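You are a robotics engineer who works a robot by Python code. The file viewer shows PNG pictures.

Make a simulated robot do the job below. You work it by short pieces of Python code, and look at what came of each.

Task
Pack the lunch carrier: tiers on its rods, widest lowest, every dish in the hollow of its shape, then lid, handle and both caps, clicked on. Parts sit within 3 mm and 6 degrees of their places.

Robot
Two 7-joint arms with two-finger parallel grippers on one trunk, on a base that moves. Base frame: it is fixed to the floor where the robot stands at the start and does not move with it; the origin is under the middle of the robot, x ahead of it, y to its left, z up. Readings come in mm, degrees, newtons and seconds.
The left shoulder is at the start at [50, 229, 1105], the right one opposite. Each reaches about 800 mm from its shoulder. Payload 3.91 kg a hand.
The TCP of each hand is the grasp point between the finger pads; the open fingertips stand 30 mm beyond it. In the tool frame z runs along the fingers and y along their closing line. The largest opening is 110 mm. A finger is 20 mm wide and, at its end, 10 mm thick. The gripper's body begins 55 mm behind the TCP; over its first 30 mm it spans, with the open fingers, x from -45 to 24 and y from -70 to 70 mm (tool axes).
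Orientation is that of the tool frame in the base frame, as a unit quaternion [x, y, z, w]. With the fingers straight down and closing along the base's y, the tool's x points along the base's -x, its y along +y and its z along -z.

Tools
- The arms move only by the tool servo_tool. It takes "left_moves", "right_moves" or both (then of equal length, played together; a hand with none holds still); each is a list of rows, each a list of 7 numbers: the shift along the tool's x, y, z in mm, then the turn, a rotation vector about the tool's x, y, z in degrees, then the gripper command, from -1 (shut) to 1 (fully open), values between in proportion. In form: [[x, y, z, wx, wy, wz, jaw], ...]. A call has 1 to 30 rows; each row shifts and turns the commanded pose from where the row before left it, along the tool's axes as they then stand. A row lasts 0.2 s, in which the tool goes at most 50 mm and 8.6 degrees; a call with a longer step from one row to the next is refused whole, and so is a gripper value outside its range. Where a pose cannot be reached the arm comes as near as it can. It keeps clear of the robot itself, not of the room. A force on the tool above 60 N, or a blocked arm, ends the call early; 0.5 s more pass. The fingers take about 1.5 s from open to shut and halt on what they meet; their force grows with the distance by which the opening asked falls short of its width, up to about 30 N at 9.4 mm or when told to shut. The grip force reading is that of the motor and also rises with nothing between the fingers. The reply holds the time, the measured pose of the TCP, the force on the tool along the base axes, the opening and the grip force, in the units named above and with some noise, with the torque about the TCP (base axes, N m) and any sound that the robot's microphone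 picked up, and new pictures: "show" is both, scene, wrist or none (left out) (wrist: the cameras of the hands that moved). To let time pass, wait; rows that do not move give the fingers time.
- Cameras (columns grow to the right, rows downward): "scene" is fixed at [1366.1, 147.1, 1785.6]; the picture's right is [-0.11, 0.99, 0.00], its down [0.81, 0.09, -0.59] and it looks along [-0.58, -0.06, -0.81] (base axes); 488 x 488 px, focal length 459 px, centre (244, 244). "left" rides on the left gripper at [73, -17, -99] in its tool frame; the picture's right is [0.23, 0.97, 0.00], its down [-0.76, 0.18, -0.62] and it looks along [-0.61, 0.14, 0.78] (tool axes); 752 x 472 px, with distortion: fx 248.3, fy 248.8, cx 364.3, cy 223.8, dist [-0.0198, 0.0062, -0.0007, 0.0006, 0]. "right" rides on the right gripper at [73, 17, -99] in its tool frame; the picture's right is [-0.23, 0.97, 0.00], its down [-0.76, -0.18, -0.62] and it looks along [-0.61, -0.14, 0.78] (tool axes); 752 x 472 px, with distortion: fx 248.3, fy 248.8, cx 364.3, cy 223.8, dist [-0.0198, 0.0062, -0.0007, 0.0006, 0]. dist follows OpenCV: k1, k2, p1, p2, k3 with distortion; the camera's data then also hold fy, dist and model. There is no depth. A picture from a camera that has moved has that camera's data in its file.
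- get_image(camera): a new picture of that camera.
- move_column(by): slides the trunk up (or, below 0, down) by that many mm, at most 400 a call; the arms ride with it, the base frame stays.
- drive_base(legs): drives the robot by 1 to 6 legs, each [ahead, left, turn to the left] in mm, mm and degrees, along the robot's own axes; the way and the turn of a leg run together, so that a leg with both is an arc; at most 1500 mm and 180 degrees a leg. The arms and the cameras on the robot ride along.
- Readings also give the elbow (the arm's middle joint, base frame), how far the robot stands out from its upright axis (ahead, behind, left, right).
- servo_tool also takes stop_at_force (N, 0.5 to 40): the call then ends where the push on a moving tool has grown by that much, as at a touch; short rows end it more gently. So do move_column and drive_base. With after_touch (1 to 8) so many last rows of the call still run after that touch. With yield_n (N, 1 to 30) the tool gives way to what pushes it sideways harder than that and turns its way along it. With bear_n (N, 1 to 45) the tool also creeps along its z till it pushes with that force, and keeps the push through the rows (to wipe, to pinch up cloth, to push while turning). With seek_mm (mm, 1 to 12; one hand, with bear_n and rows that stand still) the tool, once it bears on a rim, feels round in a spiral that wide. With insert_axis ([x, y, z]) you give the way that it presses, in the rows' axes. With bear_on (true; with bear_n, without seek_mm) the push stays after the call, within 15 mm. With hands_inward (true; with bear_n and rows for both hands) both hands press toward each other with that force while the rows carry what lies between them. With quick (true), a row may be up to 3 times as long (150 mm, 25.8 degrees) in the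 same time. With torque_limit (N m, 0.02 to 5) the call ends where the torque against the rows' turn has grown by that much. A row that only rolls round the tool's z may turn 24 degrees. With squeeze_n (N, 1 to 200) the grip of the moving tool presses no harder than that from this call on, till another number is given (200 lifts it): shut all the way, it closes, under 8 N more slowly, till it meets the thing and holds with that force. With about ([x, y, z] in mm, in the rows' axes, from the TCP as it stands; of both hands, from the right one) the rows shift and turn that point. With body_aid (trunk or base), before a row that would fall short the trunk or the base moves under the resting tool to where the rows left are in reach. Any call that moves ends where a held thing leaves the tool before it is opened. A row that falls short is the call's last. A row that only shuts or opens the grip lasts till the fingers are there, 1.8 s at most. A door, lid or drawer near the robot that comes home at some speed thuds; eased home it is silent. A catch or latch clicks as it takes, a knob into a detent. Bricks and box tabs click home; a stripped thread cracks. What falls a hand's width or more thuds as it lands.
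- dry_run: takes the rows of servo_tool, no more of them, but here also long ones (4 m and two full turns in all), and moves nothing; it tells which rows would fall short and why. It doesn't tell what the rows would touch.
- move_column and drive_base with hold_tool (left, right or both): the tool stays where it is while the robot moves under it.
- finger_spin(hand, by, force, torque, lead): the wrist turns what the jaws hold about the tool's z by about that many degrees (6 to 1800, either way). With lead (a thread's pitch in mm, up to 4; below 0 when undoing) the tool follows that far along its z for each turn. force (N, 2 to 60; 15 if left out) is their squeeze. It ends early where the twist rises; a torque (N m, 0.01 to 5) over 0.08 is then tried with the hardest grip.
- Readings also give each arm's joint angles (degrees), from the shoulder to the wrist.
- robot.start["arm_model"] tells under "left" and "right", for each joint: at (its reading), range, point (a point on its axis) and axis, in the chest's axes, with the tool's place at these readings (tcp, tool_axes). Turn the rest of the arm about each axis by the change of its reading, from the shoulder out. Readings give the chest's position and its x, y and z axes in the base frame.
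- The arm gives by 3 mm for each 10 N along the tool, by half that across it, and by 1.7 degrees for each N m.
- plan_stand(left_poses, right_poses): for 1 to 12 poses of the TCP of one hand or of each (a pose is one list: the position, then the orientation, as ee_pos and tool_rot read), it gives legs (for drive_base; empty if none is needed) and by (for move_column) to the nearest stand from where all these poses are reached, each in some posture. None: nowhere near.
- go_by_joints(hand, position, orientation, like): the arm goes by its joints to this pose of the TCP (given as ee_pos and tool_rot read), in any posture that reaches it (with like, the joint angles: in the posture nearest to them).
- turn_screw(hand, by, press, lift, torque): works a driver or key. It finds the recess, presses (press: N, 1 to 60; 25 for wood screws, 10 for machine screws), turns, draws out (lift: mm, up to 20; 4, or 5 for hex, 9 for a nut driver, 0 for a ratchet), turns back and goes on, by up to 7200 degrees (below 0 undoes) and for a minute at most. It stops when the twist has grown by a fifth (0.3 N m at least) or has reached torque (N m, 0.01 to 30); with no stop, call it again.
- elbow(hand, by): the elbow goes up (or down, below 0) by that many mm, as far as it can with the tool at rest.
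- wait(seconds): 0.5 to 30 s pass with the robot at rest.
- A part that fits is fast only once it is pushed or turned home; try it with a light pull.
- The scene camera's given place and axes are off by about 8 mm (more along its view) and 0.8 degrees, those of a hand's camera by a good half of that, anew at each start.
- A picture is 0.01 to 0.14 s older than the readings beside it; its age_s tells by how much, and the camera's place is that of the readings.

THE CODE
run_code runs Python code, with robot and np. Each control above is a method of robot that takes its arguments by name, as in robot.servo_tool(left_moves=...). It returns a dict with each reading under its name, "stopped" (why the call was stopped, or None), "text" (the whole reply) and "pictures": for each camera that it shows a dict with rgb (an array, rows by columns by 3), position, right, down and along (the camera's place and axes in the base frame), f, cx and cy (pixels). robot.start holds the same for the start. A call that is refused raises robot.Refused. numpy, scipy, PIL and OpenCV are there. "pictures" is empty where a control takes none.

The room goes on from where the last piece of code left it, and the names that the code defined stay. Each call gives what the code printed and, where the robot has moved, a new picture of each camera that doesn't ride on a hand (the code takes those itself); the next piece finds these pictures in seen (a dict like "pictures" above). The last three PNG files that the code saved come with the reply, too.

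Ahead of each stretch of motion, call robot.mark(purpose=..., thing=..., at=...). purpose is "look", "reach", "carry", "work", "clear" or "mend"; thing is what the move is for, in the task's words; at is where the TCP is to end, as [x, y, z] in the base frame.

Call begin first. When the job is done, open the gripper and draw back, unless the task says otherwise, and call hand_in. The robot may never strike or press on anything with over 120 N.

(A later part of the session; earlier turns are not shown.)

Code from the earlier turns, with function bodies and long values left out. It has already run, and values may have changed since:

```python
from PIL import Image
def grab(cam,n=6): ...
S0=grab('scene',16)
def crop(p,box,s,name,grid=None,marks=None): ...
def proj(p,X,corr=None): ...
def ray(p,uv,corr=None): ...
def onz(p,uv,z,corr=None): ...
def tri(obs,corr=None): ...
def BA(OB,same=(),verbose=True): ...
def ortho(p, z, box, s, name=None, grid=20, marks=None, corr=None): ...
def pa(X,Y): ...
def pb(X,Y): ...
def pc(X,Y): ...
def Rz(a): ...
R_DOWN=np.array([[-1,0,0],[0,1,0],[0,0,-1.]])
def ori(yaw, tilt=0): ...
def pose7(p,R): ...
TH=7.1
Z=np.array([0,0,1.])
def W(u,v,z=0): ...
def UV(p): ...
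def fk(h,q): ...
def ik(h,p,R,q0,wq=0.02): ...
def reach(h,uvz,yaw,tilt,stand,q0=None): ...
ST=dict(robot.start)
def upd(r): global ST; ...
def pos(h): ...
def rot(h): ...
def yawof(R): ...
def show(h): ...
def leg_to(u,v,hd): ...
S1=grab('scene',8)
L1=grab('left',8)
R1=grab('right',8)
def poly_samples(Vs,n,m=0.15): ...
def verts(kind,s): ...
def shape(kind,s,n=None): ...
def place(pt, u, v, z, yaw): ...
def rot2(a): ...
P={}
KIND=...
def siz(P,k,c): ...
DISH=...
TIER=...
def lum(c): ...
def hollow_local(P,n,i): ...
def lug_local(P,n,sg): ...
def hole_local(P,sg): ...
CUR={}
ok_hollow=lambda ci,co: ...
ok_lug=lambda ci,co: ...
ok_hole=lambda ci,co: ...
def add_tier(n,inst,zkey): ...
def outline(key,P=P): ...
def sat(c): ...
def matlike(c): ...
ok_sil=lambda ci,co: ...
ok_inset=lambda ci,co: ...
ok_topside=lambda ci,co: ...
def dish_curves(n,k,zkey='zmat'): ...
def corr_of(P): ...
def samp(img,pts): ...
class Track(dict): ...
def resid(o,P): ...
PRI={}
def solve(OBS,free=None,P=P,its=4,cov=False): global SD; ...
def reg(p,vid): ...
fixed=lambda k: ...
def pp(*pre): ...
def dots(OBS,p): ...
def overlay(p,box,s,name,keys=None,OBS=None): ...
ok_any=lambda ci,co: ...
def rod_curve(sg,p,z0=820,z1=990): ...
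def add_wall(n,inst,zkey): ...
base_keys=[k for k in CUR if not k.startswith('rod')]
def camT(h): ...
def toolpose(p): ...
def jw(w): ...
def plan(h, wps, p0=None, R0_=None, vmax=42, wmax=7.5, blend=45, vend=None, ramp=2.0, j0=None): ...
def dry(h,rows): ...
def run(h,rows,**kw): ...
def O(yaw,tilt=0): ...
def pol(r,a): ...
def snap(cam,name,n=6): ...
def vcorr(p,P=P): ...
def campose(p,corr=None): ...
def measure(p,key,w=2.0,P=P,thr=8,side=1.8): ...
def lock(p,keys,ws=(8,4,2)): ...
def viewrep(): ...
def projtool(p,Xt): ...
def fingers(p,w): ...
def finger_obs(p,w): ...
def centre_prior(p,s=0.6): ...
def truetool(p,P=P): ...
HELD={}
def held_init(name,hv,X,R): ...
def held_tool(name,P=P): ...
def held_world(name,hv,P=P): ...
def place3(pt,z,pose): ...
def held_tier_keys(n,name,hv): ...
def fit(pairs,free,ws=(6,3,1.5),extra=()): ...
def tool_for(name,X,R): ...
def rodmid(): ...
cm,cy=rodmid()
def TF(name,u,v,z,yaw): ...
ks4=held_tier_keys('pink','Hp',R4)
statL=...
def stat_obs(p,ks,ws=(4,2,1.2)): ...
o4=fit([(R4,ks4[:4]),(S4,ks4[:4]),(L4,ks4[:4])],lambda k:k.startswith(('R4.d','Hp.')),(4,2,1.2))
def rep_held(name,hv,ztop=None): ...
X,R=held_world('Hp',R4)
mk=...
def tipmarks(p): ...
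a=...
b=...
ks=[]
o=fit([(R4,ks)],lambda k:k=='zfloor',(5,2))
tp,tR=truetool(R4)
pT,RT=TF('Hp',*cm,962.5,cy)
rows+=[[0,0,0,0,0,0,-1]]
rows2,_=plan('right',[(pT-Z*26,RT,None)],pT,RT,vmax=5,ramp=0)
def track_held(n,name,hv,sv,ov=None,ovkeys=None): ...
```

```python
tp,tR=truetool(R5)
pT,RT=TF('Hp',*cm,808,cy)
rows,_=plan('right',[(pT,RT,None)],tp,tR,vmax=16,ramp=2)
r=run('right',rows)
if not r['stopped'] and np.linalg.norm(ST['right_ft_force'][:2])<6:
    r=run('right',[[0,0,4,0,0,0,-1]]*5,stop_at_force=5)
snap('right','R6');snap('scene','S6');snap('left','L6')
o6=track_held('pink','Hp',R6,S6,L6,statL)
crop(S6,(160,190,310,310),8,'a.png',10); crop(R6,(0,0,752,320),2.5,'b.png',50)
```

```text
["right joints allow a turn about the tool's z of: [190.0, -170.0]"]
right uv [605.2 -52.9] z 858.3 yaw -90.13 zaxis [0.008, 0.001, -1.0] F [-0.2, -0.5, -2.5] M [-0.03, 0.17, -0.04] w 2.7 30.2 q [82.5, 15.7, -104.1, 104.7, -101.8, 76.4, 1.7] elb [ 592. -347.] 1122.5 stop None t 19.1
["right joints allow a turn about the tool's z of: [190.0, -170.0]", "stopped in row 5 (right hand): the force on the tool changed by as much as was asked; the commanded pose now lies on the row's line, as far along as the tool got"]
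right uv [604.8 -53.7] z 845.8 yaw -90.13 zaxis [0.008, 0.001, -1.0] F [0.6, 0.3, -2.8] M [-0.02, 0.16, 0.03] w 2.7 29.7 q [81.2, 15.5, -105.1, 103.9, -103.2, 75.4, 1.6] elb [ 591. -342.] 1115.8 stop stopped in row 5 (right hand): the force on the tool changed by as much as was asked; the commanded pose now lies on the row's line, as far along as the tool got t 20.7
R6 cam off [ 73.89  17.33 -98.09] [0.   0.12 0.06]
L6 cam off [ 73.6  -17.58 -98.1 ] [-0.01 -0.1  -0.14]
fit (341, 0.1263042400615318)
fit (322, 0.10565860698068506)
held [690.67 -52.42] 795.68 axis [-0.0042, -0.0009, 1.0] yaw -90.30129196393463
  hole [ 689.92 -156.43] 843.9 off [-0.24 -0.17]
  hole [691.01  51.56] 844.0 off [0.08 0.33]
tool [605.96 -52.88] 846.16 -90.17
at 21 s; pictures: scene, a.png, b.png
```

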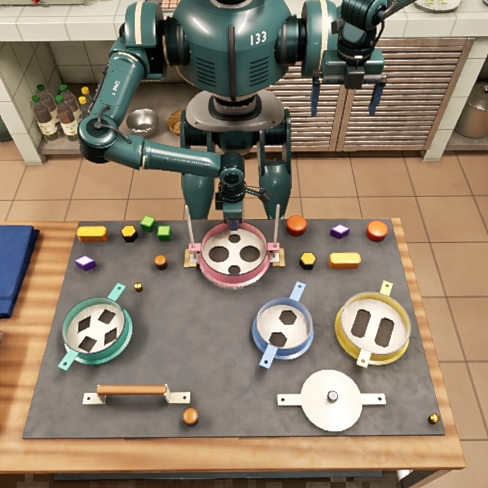

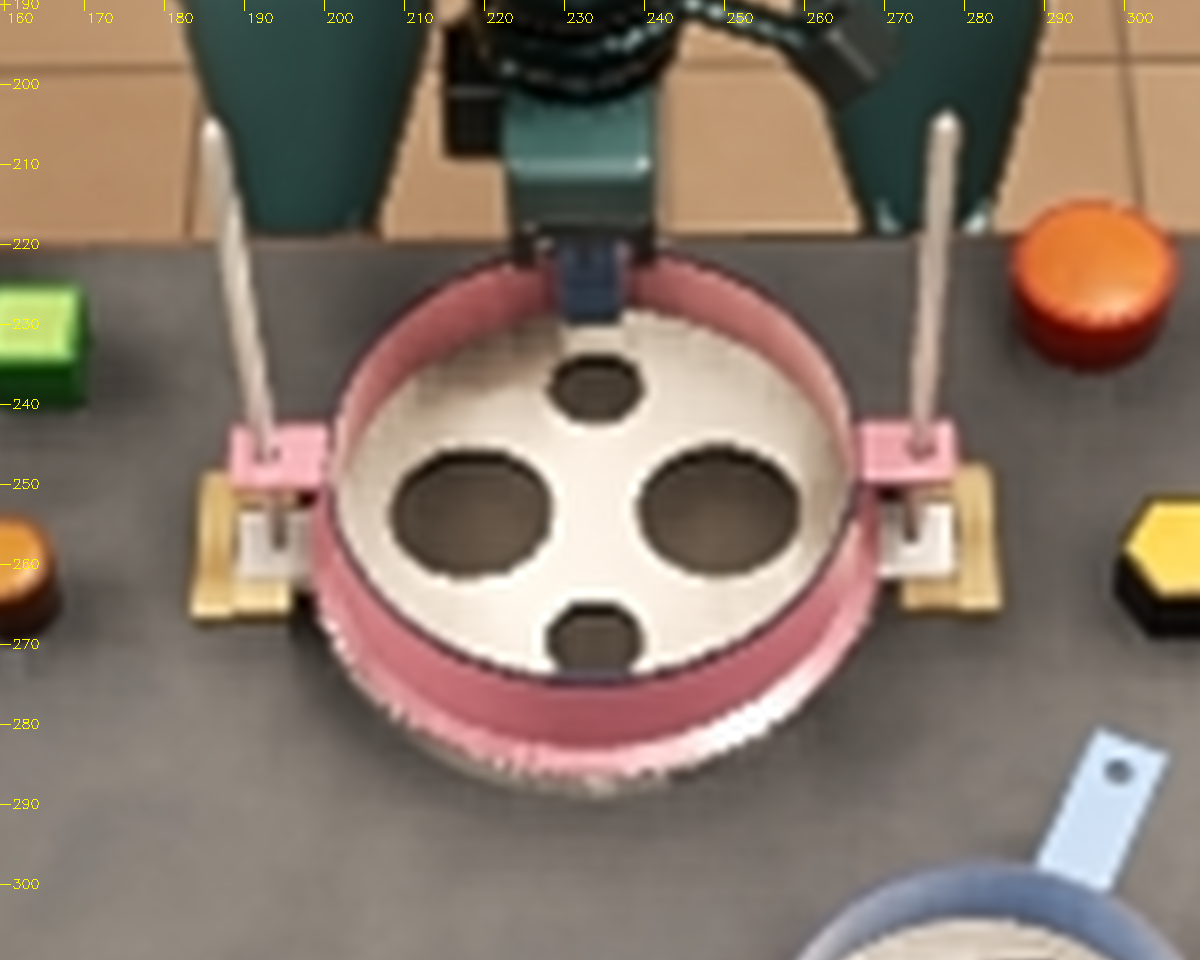

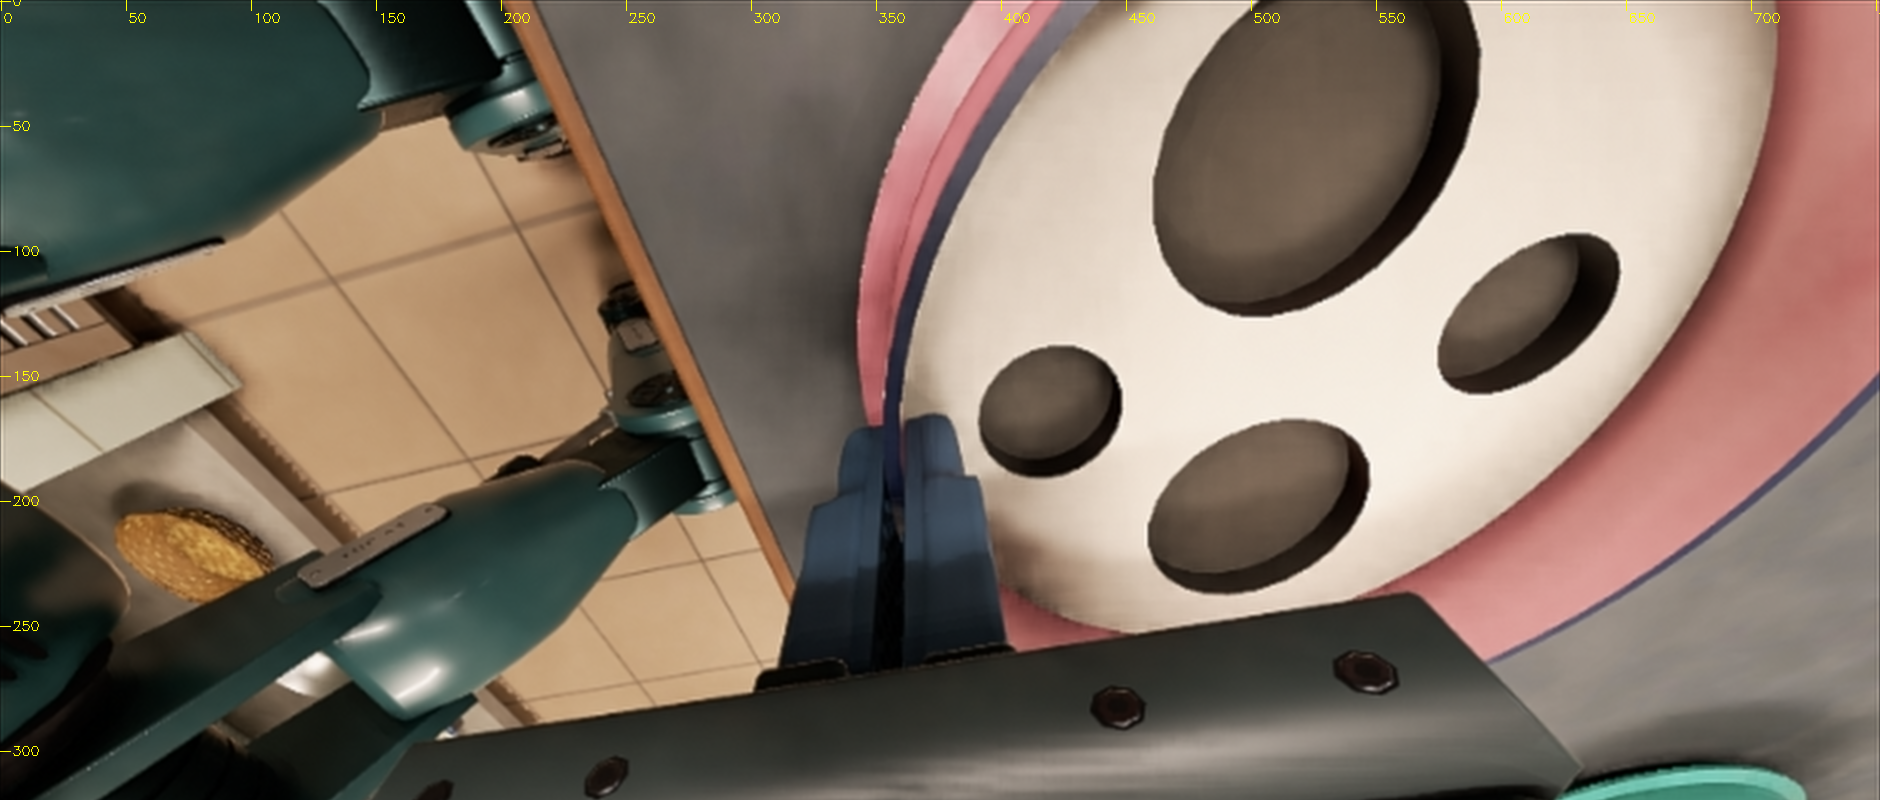

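```python
k=tri([(R4,(748/2.5,1+325/2.5-1)),(R6,(660/2.5,390/2.5))]); print('right knee inner hub',UV(k),k[2])
k=tri([(R4,(795/2.5,372/2.5)),(R6,(735/2.5,490/2.5))]); print('right knee front',UV(k),k[2])
k=onz(R4,(775/2.5,268/2.5),20); print('toe',UV(k))
k=onz(R4,(708/2.5,70/2.5),20); print('toe L',UV(k))
k=tri([(R4,(625/2.5,122/2.5)),(R6,(528/2.5,138/2.5))]); print('left knee hub',UV(k),k[2])
# shelves of the table from the first pictures
def handboxes(h,w):
    sg=1 if h=='right' else -1; cy=17*sg; hw=max(66,w/2+17)
    return {'body':((-26,-hw,-135),(26,hw,-55)),'back':((-46,-22,-125),(-20,22,-55)),'wrist':((-34,-34,-230),(34,34,-120)),
      'cam':((56,cy-17,-126),(92,cy+17,-80)),'brk':((26,min(0,cy)-10,-145),(62,max(0,cy)+10,-105)),
      'f+':((-10,w/2,-55),(10,w/2+16,10)),'f-':((-10,-w/2-16,-55),(10,-w/2,10)),'t+':((-10,w/2,10),(10,w/2+10,30)),'t-':((-10,-w/2-10,10),(10,-w/2,30))}
def rodpts(): return np.array([W(P[f'rod{s}.u'],P[f'rod{s}.v'],z) for s in (1,-1) for z in np.r_[np.arange(795,1004,4.),1004]])
def clear(h,p,R,w,pts,rad=3.,skip=()):
    Y=(pts-p)@R; best=(1e9,None)
    for n,(a,b) in handboxes(h,w).items():
        if n in skip: continue
        d=np.linalg.norm(np.maximum(np.maximum(np.array(a)-Y,Y-np.array(b)),0),axis=1).min()-rad
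        if d<best[0]: best=(round(float(d),1),n)
    return best
def ringpts(u,v,r,z0,z1): return np.array([W(u+r*np.cos(a),v+r*np.sin(a),z) for a in np.radians(np.arange(0,360,2.)) for z in np.linspace(z0,z1,8)])
def trajclear(h,tr,w,pts=None,rad=3.,skip=()):
    pts=rodpts() if pts is None else pts; out=[]
    for (a,Ra),(b,Rb) in zip(tr[:-1],tr[1:]):
        for f in (0,.33,.66): out.append((*clear(h,a+(b-a)*f,Ra if f<.5 else Rb,w,pts,rad,skip),UV(a).round(0).tolist(),round(a[2])))
    out.append((*clear(h,*tr[-1],w,pts,rad,skip),'end'))
    return min(out,key=lambda x:x[0])
def armclear(h):
    q=ST[h+'_joint angles']; Rb=np.array(ST['chest axes']).T; pts=fk(h,q)[2]@Rb.T+ST['chest position']; rp=rodpts(); out=[]
    for a,b,r in [(pts[1],pts[3],55),(pts[3],pts[5],38)]:
        t=np.clip((rp-a)@(b-a)/((b-a)@(b-a)),0,1); out.append(round(np.linalg.norm(rp-a-t[:,None]*(b-a),axis=1).min()-r))
    return out
print(armclear('right'))
pp('brownN','red1','red2','brownF','red.','brown.')
for yaw in [0,-10,-20,-25,-30,-35,-45,-120]: print(yaw,clear('right',W(P['brownN.u'],P['brownN.v'],832),O(yaw),50,rodpts()))
r1=W(P['red1.u'],P['red1.v'],832)
for yaw in [0,45,90,-45,-90]:
    rows,tr=plan('left',[(r1+Z*100,O(yaw),75),(r1,None)]); print(yaw,len(rows),dry('left',rows),trajclear('left',tr,75))
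```

```text
right knee inner hub [ 448.92 -109.16] 590.0855414959941
right knee front [ 493.36 -141.95] 654.8502983404816
toe [ 342.73 -191.76]
toe L [342.84  74.81]
left knee hub [349.84  37.73] 406.2512869528371
[185, 69]
{'red.s0': 53.92, 'red.h0': 55.13, 'red.H': 27.46, 'brown.s0': 31.6, 'brown.h0': 33.24, 'brown.H': 26.02, 'red1.u': 593.69, 'red1.v': 116.61, 'red1.yaw': 6.78, 'red2.u': 616.14, 'red2.v': 331.95, 'red2.yaw': -12.56, 'brownN.u': 709.9, 'brownN.v': -242.91, 'brownN.yaw': -11.77, 'brownF.u': 1100.1, 'brownF.v': -141.87, 'brownF.yaw': -0.09, 'red.in': 0.87, 'brown.in': 0.86}
0 (17.6, 'body')
-10 (15.0, 'body')
-20 (20.8, 'body')
-25 (25.8, 'body')
-30 (28.2, 'cam')
-35 (22.6, 'cam')
-45 (10.3, 'cam')
-120 (36.2, 'body')
0 12 left hand would fall short: row 10, 11, 12 (row 10: joint 1, 2 at its end (1 is at the shoulder); short by 5.0 mm and 0.0 degrees; another posture of the arm reaches the last pose; with body_aid the robot looks for a place from which the rows are in reach) (64.1, 'back', [594.0, 117.0], 868)
45 12 left hand would fall short: row 10, 11, 12 (row 10: joint 1, 2 at its end (1 is at the shoulder); short by 5.0 mm and 0.0 degrees; another posture of the arm reaches the last pose; with body_aid the robot looks for a place from which the rows are in reach) (46.0, 'body', [594.0, 117.0], 868)
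90 17 left hand would fall short: row 16, 17 (row 16: joint 1, 2, 7 at its end (1 is at the shoulder); short by 29.0 mm and 0.0 degrees; another posture of the arm reaches the last pose; with body_aid the robot looks for a place from which the rows are in reach) (47.3, 'body', [594.0, 117.0], 871)
-45 12 left hand would fall short: row 10, 11, 12 (row 10: joint 1, 2 at its end (1 is at the shoulder); short by 5.0 mm and 0.0 degrees; another posture of the arm reaches the last pose; with body_aid the robot looks for a place from which the rows are in reach) (66.0, 'back', [594.0, 117.0], 868)
-90 17 left hand would fall short: row 16, 17 (row 16: joint 1, 2 at its end (1 is at the shoulder); short by 29.0 mm and 0.0 degrees; another posture of the arm reaches the last pose; with body_aid the robot looks for a place from which the rows are in reach) (47.3, 'body', [594.0, 117.0], 871)
at 21 s; pictures: scene
```

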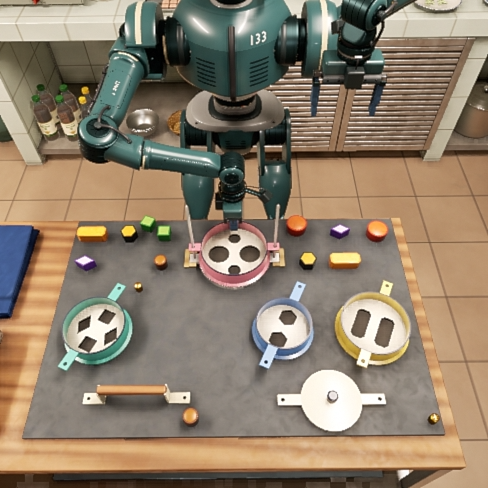

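```python
tp,tR=truetool(R6)
X,R=held_world('Hp',R6); P['c_pink.u'],P['c_pink.v']=UV(X); P['c_pink.z']=X[2]-0.7; P['c_pink.yaw']=-90.3
add_tier('pink','c_pink','c_pink.z'); add_wall('pink','c_pink','c_pink.z')
def dpos(n,z): return W(P[n+'.u'],P[n+'.v'],z)
robot.mark(purpose='clear',thing='widest (pink) tier',at=(tp+Z*50).tolist())
p1=tp-Z*0.6
rows=[[0,0,0.6,0,0,0,jw(20)],[0,0,0,0,0,0,jw(20)]]
pre=dpos('brownN',876)
rows2,tr=plan('right',[(p1+Z*55,None,20,25),(W(600,-140,905),O(-80),50),(W(625,-235,900),O(-50),50),(pre,O(-28),50,30)],p1,tR,vmax=36,blend=[20,40,35],j0=jw(20))
print(len(rows2),dry('right',rows+rows2),trajclear('right',tr,50))
r=run('right',rows)
robot.mark(purpose='reach',thing='near small round (brown) dish',at=dpos('brownN',832).tolist())
r=run('right',rows2); print(armclear('right'))
snap('right','R7');snap('scene','S7');snap('left','L7')
centre_prior(R7,1.0)
def dkeys(*ns): return [k for k in CUR if any(k.startswith(n+'.') for n in ns)]
o7=stat_obs(R7,dkeys('brownN','diaR','hexR','barR','g1','g2')+['green.lug-1']+[f'green.h{i}' for i in range(4)],(6,3,1.5))
tp,tR=truetool(R7);print(UV(tp),tp[2],yawof(tR))
overlay(R7,(0,0,752,320),2.5,'a.png',dkeys('brownN','diaR','hexR','barR','g1','g2','green','c_pink'),o7)
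```

```text
14 every row is in reach (11.3, 'body', [657.0, -238.0], 891)
["right joints allow a turn about the tool's z of: [190.0, -170.0]"]
right uv [605.3 -55.2] z 844.5 yaw -90.13 zaxis [0.008, 0.001, -1.0] F [-0.1, 0.1, -0.4] M [-0.03, -0.02, 0.04] w 19.7 0.1 q [81.1, 15.4, -105.1, 103.6, -103.3, 75.3, 1.4] elb [ 588. -342.] 1113.8 stop None t 21.5
["right joints allow a turn about the tool's z of: [270.0, -70.0]"]
right uv [ 708.2 -244.1] z 873.9 yaw -27.83 zaxis [-0.006, -0.001, -1.0] F [0.0, -0.1, 0.1] M [0.0, 0.05, 0.01] w 49.7 0.0 q [87.6, 41.9, -105.0, 97.2, -93.7, 73.9, -95.9] elb [ 532. -473.] 1148.7 stop None t 24.8
[321, 71]
R7 cam off [ 73.08  18.44 -98.45] [0.03 0.04 0.08]
L7 cam off [ 73.49 -17.49 -98.24] [-0.04 -0.01 -0.13]
fit (118, 0.6431296286903904)
[ 708.67 -243.33] 873.6412420346068 -27.99389729215531
at 25 s; pictures: scene, a.png
```

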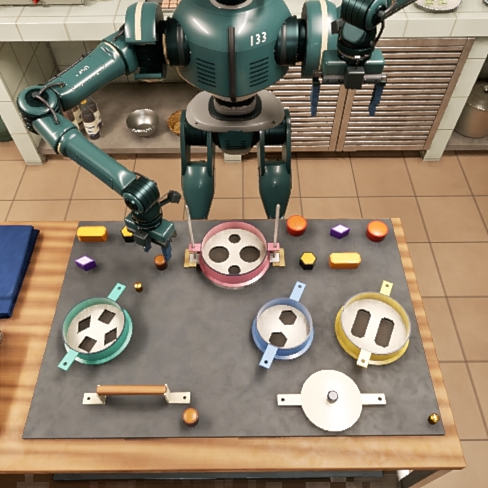

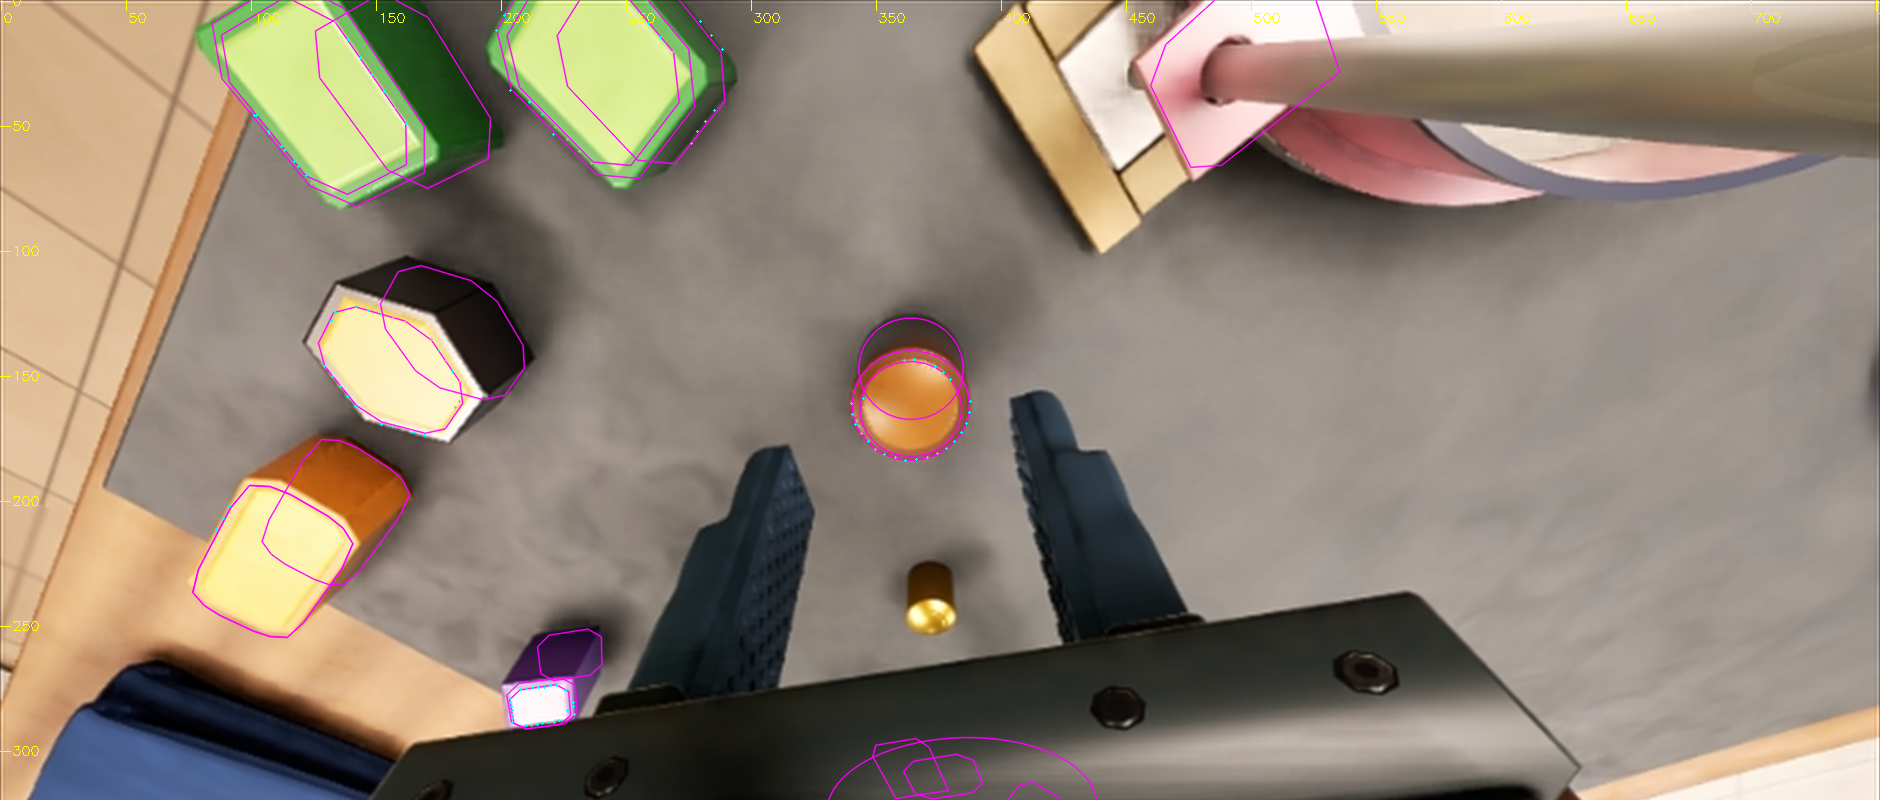

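```python
a=np.hstack([crop(R7,(70,0,220,190),6,None,10),crop(R7,(310,110,420,300),6,None,10)]);Image.fromarray(a).save('a.png')
```

```text
at 25 s; pictures: a.png
```

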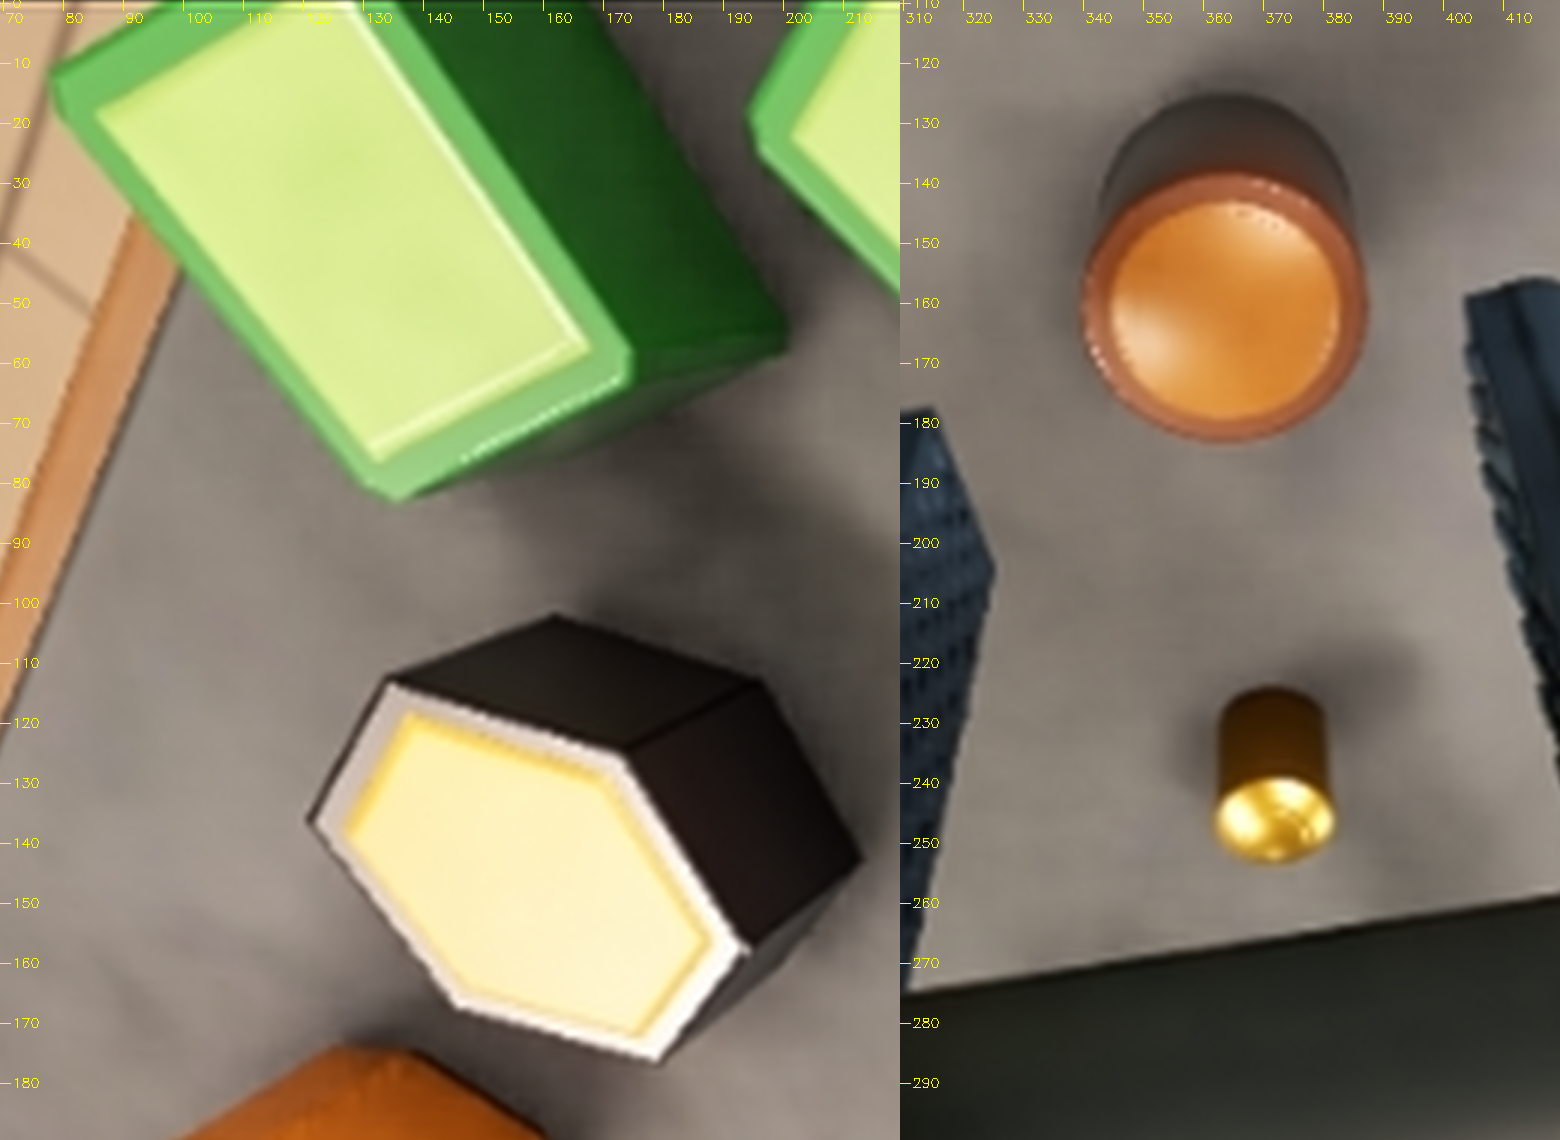

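```python
P['inz']=0.3
ok_sil2=lambda ci,co:(sat(co)<0.28)&(lum(co)>50)&(lum(co)<200)&(np.abs(ci-co).max(1)>22)
ok_ts2=lambda ci,co:(lum(ci)-lum(co)>15)&(lum(co)<125)
INC={'brown':lambda ci,co:(ci[:,1]-co[:,1]>12)&(ci[:,0]>170)&(co[:,0]-co[:,1]>30),
'red':lambda ci,co:(ci[:,1]-co[:,1]>12)&(ci[:,0]>170)&(co[:,0]-co[:,1]>50),
'cube':lambda ci,co:(ci[:,0]-co[:,0]>25)&(co[:,1]>140)&(co[:,1]>co[:,0]+15),
'hex':lambda ci,co:((ci[:,0]-ci[:,2])-(co[:,0]-co[:,2])>25)&(ci[:,0]>190),
'dia':lambda ci,co:(ci[:,1]-co[:,1]>15)&(ci[:,1]>180)&(co[:,2]>co[:,1]+12),
'bar':lambda ci,co:np.zeros(len(ci),bool)}
def dish_curves_gen(pre,k,posefn):
    kd=KIND[k][0]; ks=[]
    def mk(suf,scale,z,ok,face=None):
        f=lambda P:place3(shape(kd,np.array(siz(P,k,'s'))*scale(P),40 if kd=='circ' else None),z(P),posefn(P))
        CUR[pre+suf]=(f,ok) if face is None else (f,ok,face); ks.append(pre+suf)
    one=lambda P:1.
    if k!='bar': mk('.in',lambda P:P[k+'.in'],lambda P:P[k+'.H']+0.3,INC[k])
    mk('.tb',one,lambda P:P[k+'.H']-0.2,ok_sil2,-1); mk('.tf',one,lambda P:P[k+'.H']-0.2,ok_ts2,1)
    mk('.bot',one,lambda P:0.2,lambda ci,co:(sat(co)<0.3)&(lum(co)>50)&(lum(co)-lum(ci)>10),1)
    return ks
DK={}
for n,(k,p,y) in DISH.items():
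    DK[n]=dish_curves_gen('d_'+n,k,lambda P,n=n:(W(P[n+'.u'],P[n+'.v'],P['zmat']),Rz(TH+P[n+'.yaw'])))
    PRI[n+'.u']=(P[n+'.u'],0.4);PRI[n+'.v']=(P[n+'.v'],0.4)
for k in KIND: P[k+'.in']=0.8; PRI[k+'.in']=(0.8,0.03); P[k+'.H']=28.
ns=['brownN','g1','g2','hexR','barR','diaR']
fr=lambda k:k.startswith(('R7.d','brown.','cube.','hex.','bar.s','bar.H','dia.')+tuple(n+'.' for n in ns))
o7=fit([(R7,sum([DK[n] for n in ns],[]))],fr,(3,2,1.2))
pp('brown','cube','hex','bar','dia','g1','g2');tp,tR=truetool(R7);print(UV(tp),tp[2],yawof(tR))
overlay(R7,(60,0,420,300),5,'a.png',sum([DK[n] for n in ns],[]),o7)
```

```text
fit (285, 0.20385748584399332)
{'brown.s0': 31.66, 'brown.h0': 33.24, 'brown.H': 28.32, 'cube.s0': 31.57, 'cube.h0': 33.53, 'cube.H': 27.97, 'hex.s0': 36.61, 'hex.h0': 39.93, 'hex.H': 27.82, 'dia.s0': 49.25, 'dia.h0': 55.38, 'dia.s1': 29.99, 'dia.h1': 33.94, 'dia.H': 28.94, 'bar.s0': 76.7, 'bar.h0': 77.66, 'bar.s1': 31.7, 'bar.h1': 33.81, 'bar.s2': 7.08, 'bar.h2': 7.74, 'bar.H': 29.37, 'brownN.u': 709.58, 'brownN.v': -242.86, 'brownN.yaw': -15.04, 'brownF.u': 1100.1, 'brownF.v': -141.87, 'brownF.yaw': -0.09, 'g1.u': 580.41, 'g1.v': -290.07, 'g1.yaw': -21.44, 'g2.u': 614.47, 'g2.v': -242.7, 'g2.yaw': -0.3, 'hexR.u': 614.16, 'hexR.v': -338.03, 'hexR.yaw': 89.73, 'hexL.u': 710.69, 'hexL.v': 137.1, 'hexL.yaw': 90.07, 'diaR.u': 708.93, 'diaR.v': -436.98, 'diaR.yaw': 91.2, 'diaL.u': 615.64, 'diaL.v': 232.39, 'diaL.yaw': 89.37, 'barL.u': 710.88, 'barL.v': 231.79, 'barL.yaw': 90.14, 'barR.u': 614.42, 'barR.v': -437.04, 'barR.yaw': 89.93, 'brown.in': 0.8, 'cube.in': 0.81, 'hex.in': 0.89, 'dia.in': 0.81, 'bar.in': 0.8}
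[ 709.03 -243.89] 875.1298122759877 -27.90394334804887
at 25 s; pictures: a.png
```

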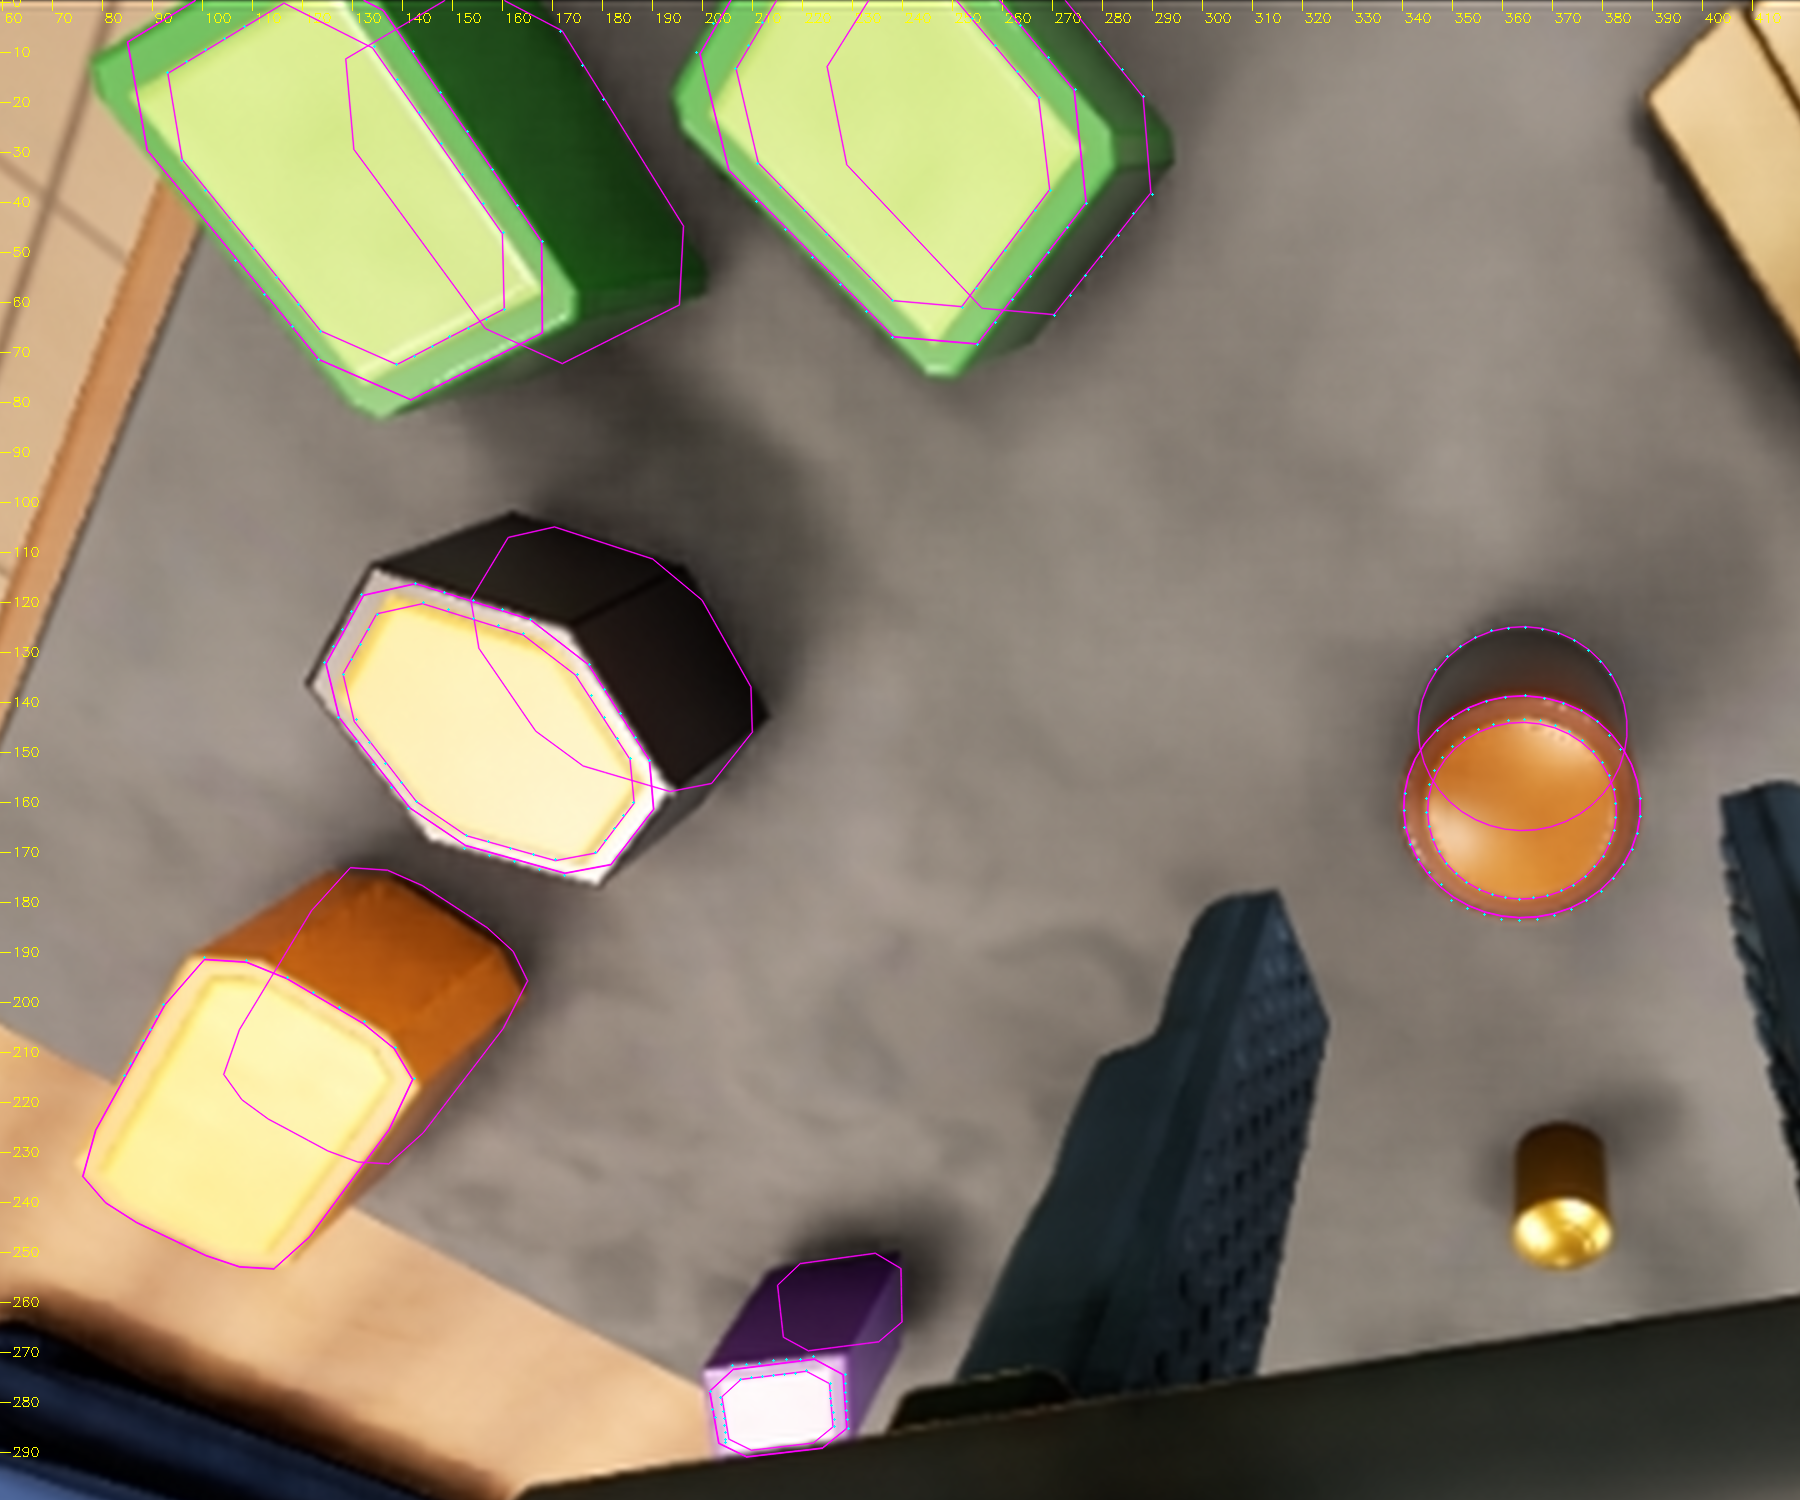

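```python
def hollow_uv(inst,n,i): return np.array([P[inst+'.u'],P[inst+'.v']])+rot2(P[inst+'.yaw'])@[P[f'{n}.a{i}'],P[f'{n}.b{i}']]
ck=[f'c_pink.h{i}' for i in range(4)]
centre_prior(L7,1.0); oL=stat_obs(L7,statL)
o=fit([(S7,ck),(L7,ck)],lambda k:k.startswith('c_pink.'),(2,1.2)); pp('c_pink')
print([hollow_uv('c_pink','pink',i) for i in range(4)])
tp,tR=truetool(R7); zg=P['zmat']+43
gp=dpos('brownN',zg)
rows,tr=plan('right',[(gp+Z*22,O(-28),44),(gp,None,44)],tp,tR,vmax=18,blend=8); print(trajclear('right',tr,50))
rows+=[[0,0,0,0,0,0,-1]]
r=run('right',rows,squeeze_n=15)
hN=hollow_uv('c_pink','pink',3); zi=P['c_pink.z']+P['zins']
rows,tr=plan('right',[(gp+Z*70+W(-6,-2),None,None,28),(W(618,-232,908),O(-22)),(W(612,-105,908),O(-10)),(W(*hN,905),O(-8),None,28),(W(*hN,zi+6+43),None,None,18)],gp,O(-28),vmax=36,blend=[22,35,30,14])
print(len(rows),dry('right',rows),trajclear('right',tr,32),clear('right',W(*hN,zi-10+43),O(-8),42,ringpts(P['c_pink.u'],P['c_pink.v'],82.4,zi,zi+31.5),0))
assert 26<ST['right_grip_width']<34
robot.mark(purpose='carry',thing='near small round (brown) dish',at=W(*hN,zi-10+43).tolist())
r=run('right',rows); print(armclear('right'))
snap('right','R8');snap('scene','S8');snap('left','L8')
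```

```text
fit (344, 0.1755229723548442)
fit (245, 0.10483481867965172)
{'c_pink.u': 690.76, 'c_pink.v': -52.31, 'c_pink.z': 795.13, 'c_pink.yaw': -90.28}
[array([690.56, -92.19]), array([690.92, -12.28]), array([740.69, -52.46]), array([640.8 , -52.01])]
(28.8, 'body', [709.0, -243.0], 861)
["right joints allow a turn about the tool's z of: [270.0, -70.0]"]
right uv [ 711.1 -243.3] z 831.6 yaw -27.97 zaxis [0.004, -0.001, -1.0] F [0.3, 0.0, 0.8] M [0.0, 0.0, 0.0] w 31.0 13.7 q [84.2, 39.9, -108.0, 94.3, -96.7, 68.6, -95.6] elb [ 538. -466.] 1133.2 stop None t 27.1
15 every row is in reach (12.2, 'body', [685.0, -242.0], 903) (8.6, 'f-')
["right joints allow a turn about the tool's z of: [260.0, -80.0]"]
right uv [642.2 -51.4] z 860.6 yaw -8.25 zaxis [0.004, -0.004, -1.0] F [-0.1, 0.1, 0.0] M [0.03, -0.01, 0.02] w 31.0 13.5 q [84.8, 14.1, -105.2, 97.0, -97.5, 74.6, -87.2] elb [ 594. -335.] 1136.0 stop None t 30.4
[187, 59]
R8 cam off [ 73.77  16.93 -98.17] [-0.07  0.06 -0.14]
L8 cam off [ 73.4  -17.6  -98.24] [-0.03  0.   -0.14]
at 30 s; pictures: scene
```

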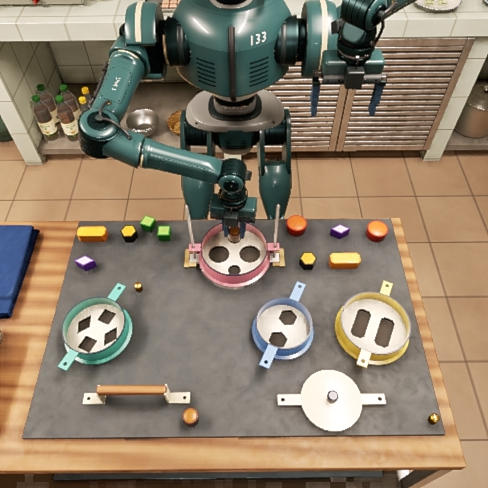

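```python
def held_dish_keys(k,name,hv): return dish_curves_gen(f"{name}@{hv['vid']}",k,lambda P:held_world(name,hv,P))
def held_set(name,t,R,sig=(1.5,.5,1.,1.,1.,2.)):
    HELD[name]=(np.array(t,float),R)
    for i in range(6): P[f'{name}.q{i}']=0.; PRI[f'{name}.q{i}']=(0,sig[i])
held_set('Hd',[0,0,43],R_DOWN.T)
centre_prior(R8,1.0)
o8=stat_obs(R8,ck+['c_pink.ins'],(6,3,1.5))
kd=held_dish_keys('brown','Hd',R8)
oD=fit([(R8,kd)],lambda k:k.startswith('Hd.'),(4,2,1.2))
def rep_dish(name,hv,tgt):
    X,R=held_world(name,hv); t,Rh=held_tool(name); tp,tR=truetool(hv)
    print('in hand',t,[round(P[f'{name}.q{i}'],2) for i in range(3,6)],'dish',UV(X),X[2].round(2),'axis',R[:,2].round(3).tolist(),'yaw',round(np.degrees(np.arctan2(R[1,0],R[0,0]))-TH,2),'off',UV(X)-tgt,'tool',UV(tp),tp[2].round(2))
rep_dish('Hd',R8,hN)
overlay(R8,(150,40,600,290),4,'a.png',ck+['c_pink.ins']+kd,o8+oD)
```

```text
fit (38, 0.12414385372881782)
fit (3, 0.09466758441121108)
in hand [ 0.56 -0.13 43.13] [-0.22, -0.12, 0.0] dish [641.69 -51.58] 817.74 axis [-0.005, -0.001, 1.0] yaw -8.11 off [0.89 0.43] tool [642.15 -51.39] 860.87
at 30 s; pictures: a.png
```

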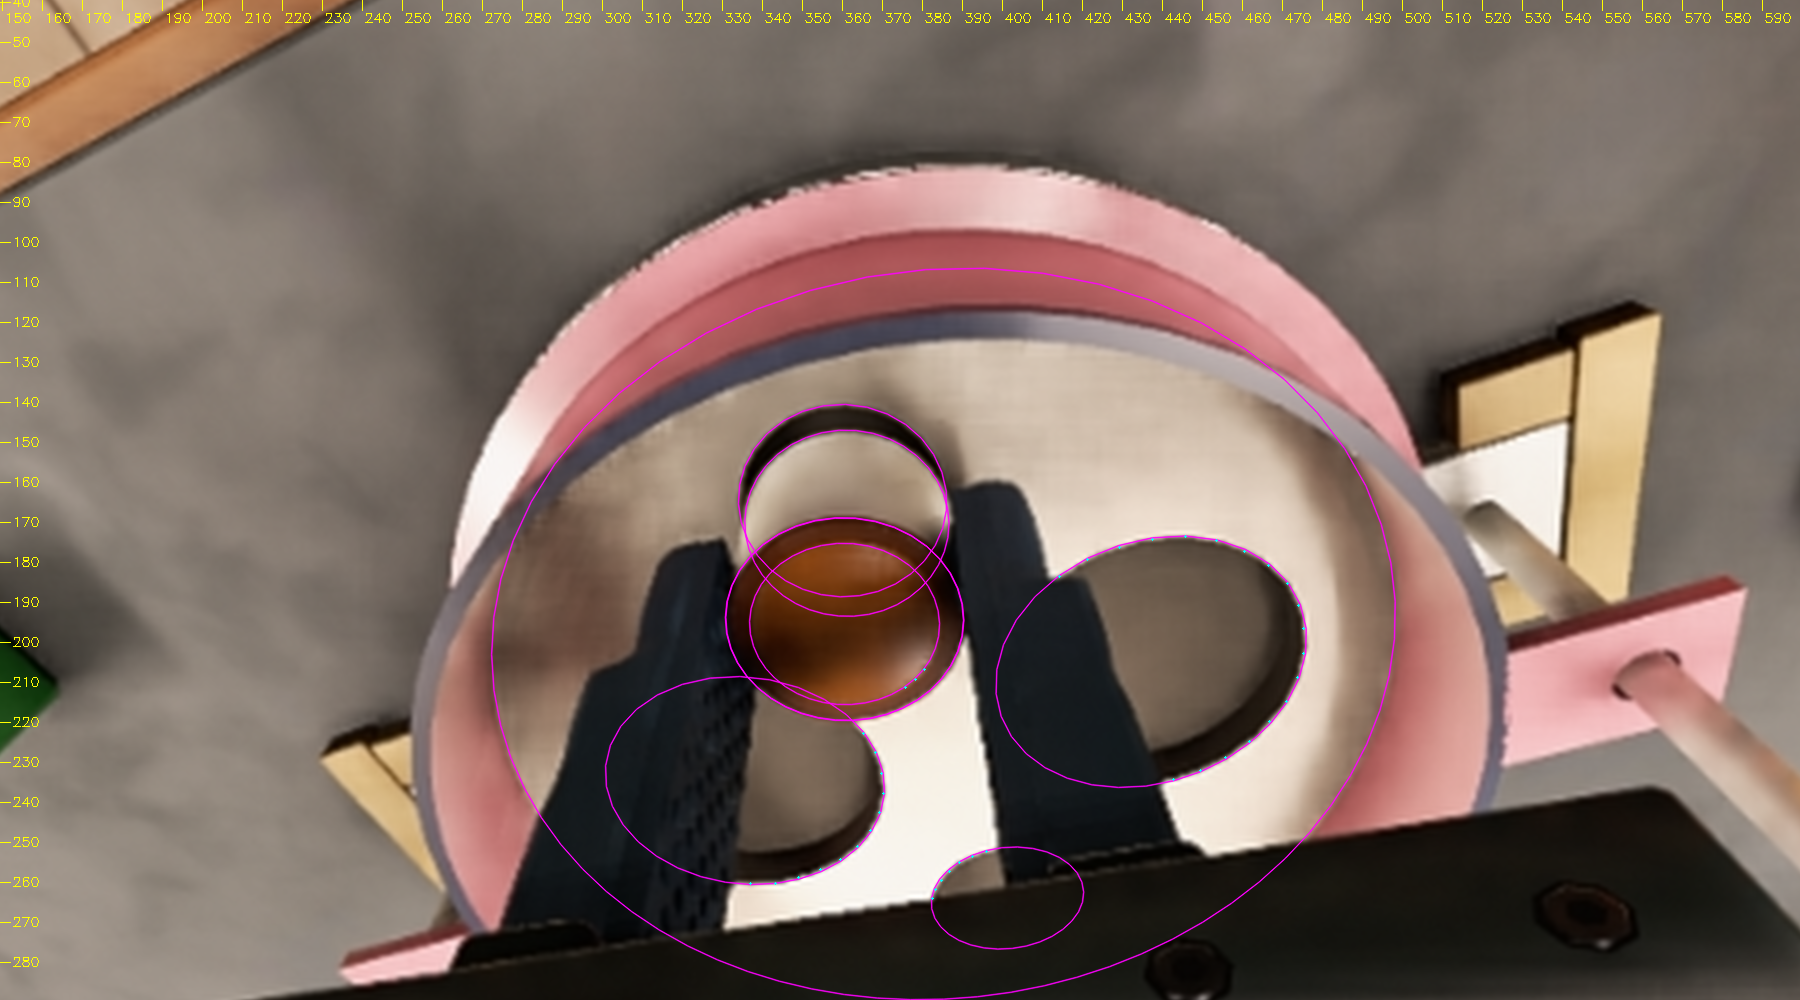

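```python
def fingerlike(c): return (lum(c)<85)&(c[:,2]>c[:,0]+3)&(c[:,1]>=c[:,0])&(c[:,2]>=c[:,1]-4)
ok_gen=lambda ci,co:(~fingerlike(ci))&(~fingerlike(co))&(np.abs(ci-co).max(1)>18)
ok_hol2=lambda ci,co:(lum(co)>85)&(lum(co)-lum(ci)>45)&(lum(ci)<145)&(co[:,2]>0.62*co[:,0])&(~fingerlike(ci))&(sat(ci)<0.6)
def loosen(keys,ok):
    for k in keys: CUR[k]=(CUR[k][0],ok)+tuple(CUR[k][2:])
loosen(ck,ok_hol2)
_hdk=held_dish_keys
def held_dish_keys(k,name,hv):
    ks=dish_curves_gen(f"{name}@{hv['vid']}",k,lambda P:held_world(name,hv,P)); loosen(ks,ok_gen); return ks
kd=held_dish_keys('brown','Hd',R8)
o8=stat_obs(R8,ck+['c_pink.ins'],(3,1.5))
oD=fit([(R8,kd)],lambda k:k.startswith('Hd.'),(2,1.2))
rep_dish('Hd',R8,hN); print({k:round(v,2) for k,v in SD.items()})
overlay(R8,(290,110,480,280),7,'a.png',ck+['c_pink.ins']+kd,o8+oD)
```

```text
fit (44, 0.10813160960388152)
fit (72, 0.25212448624227435)
in hand [ 0.01 -0.11 43.15] [0.25, -1.32, -0.0] dish [642.2  -51.64] 817.75 axis [-0.026, 0.008, 1.0] yaw -8.1 off [1.4  0.37] tool [642.12 -51.4 ] 860.9
{'Hd.q0': np.float64(0.13), 'Hd.q1': np.float64(0.1), 'Hd.q2': np.float64(0.2), 'Hd.q3': np.float64(0.23), 'Hd.q4': np.float64(0.16), 'Hd.q5': np.float64(1.96)}
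at 30 s; pictures: a.png
```

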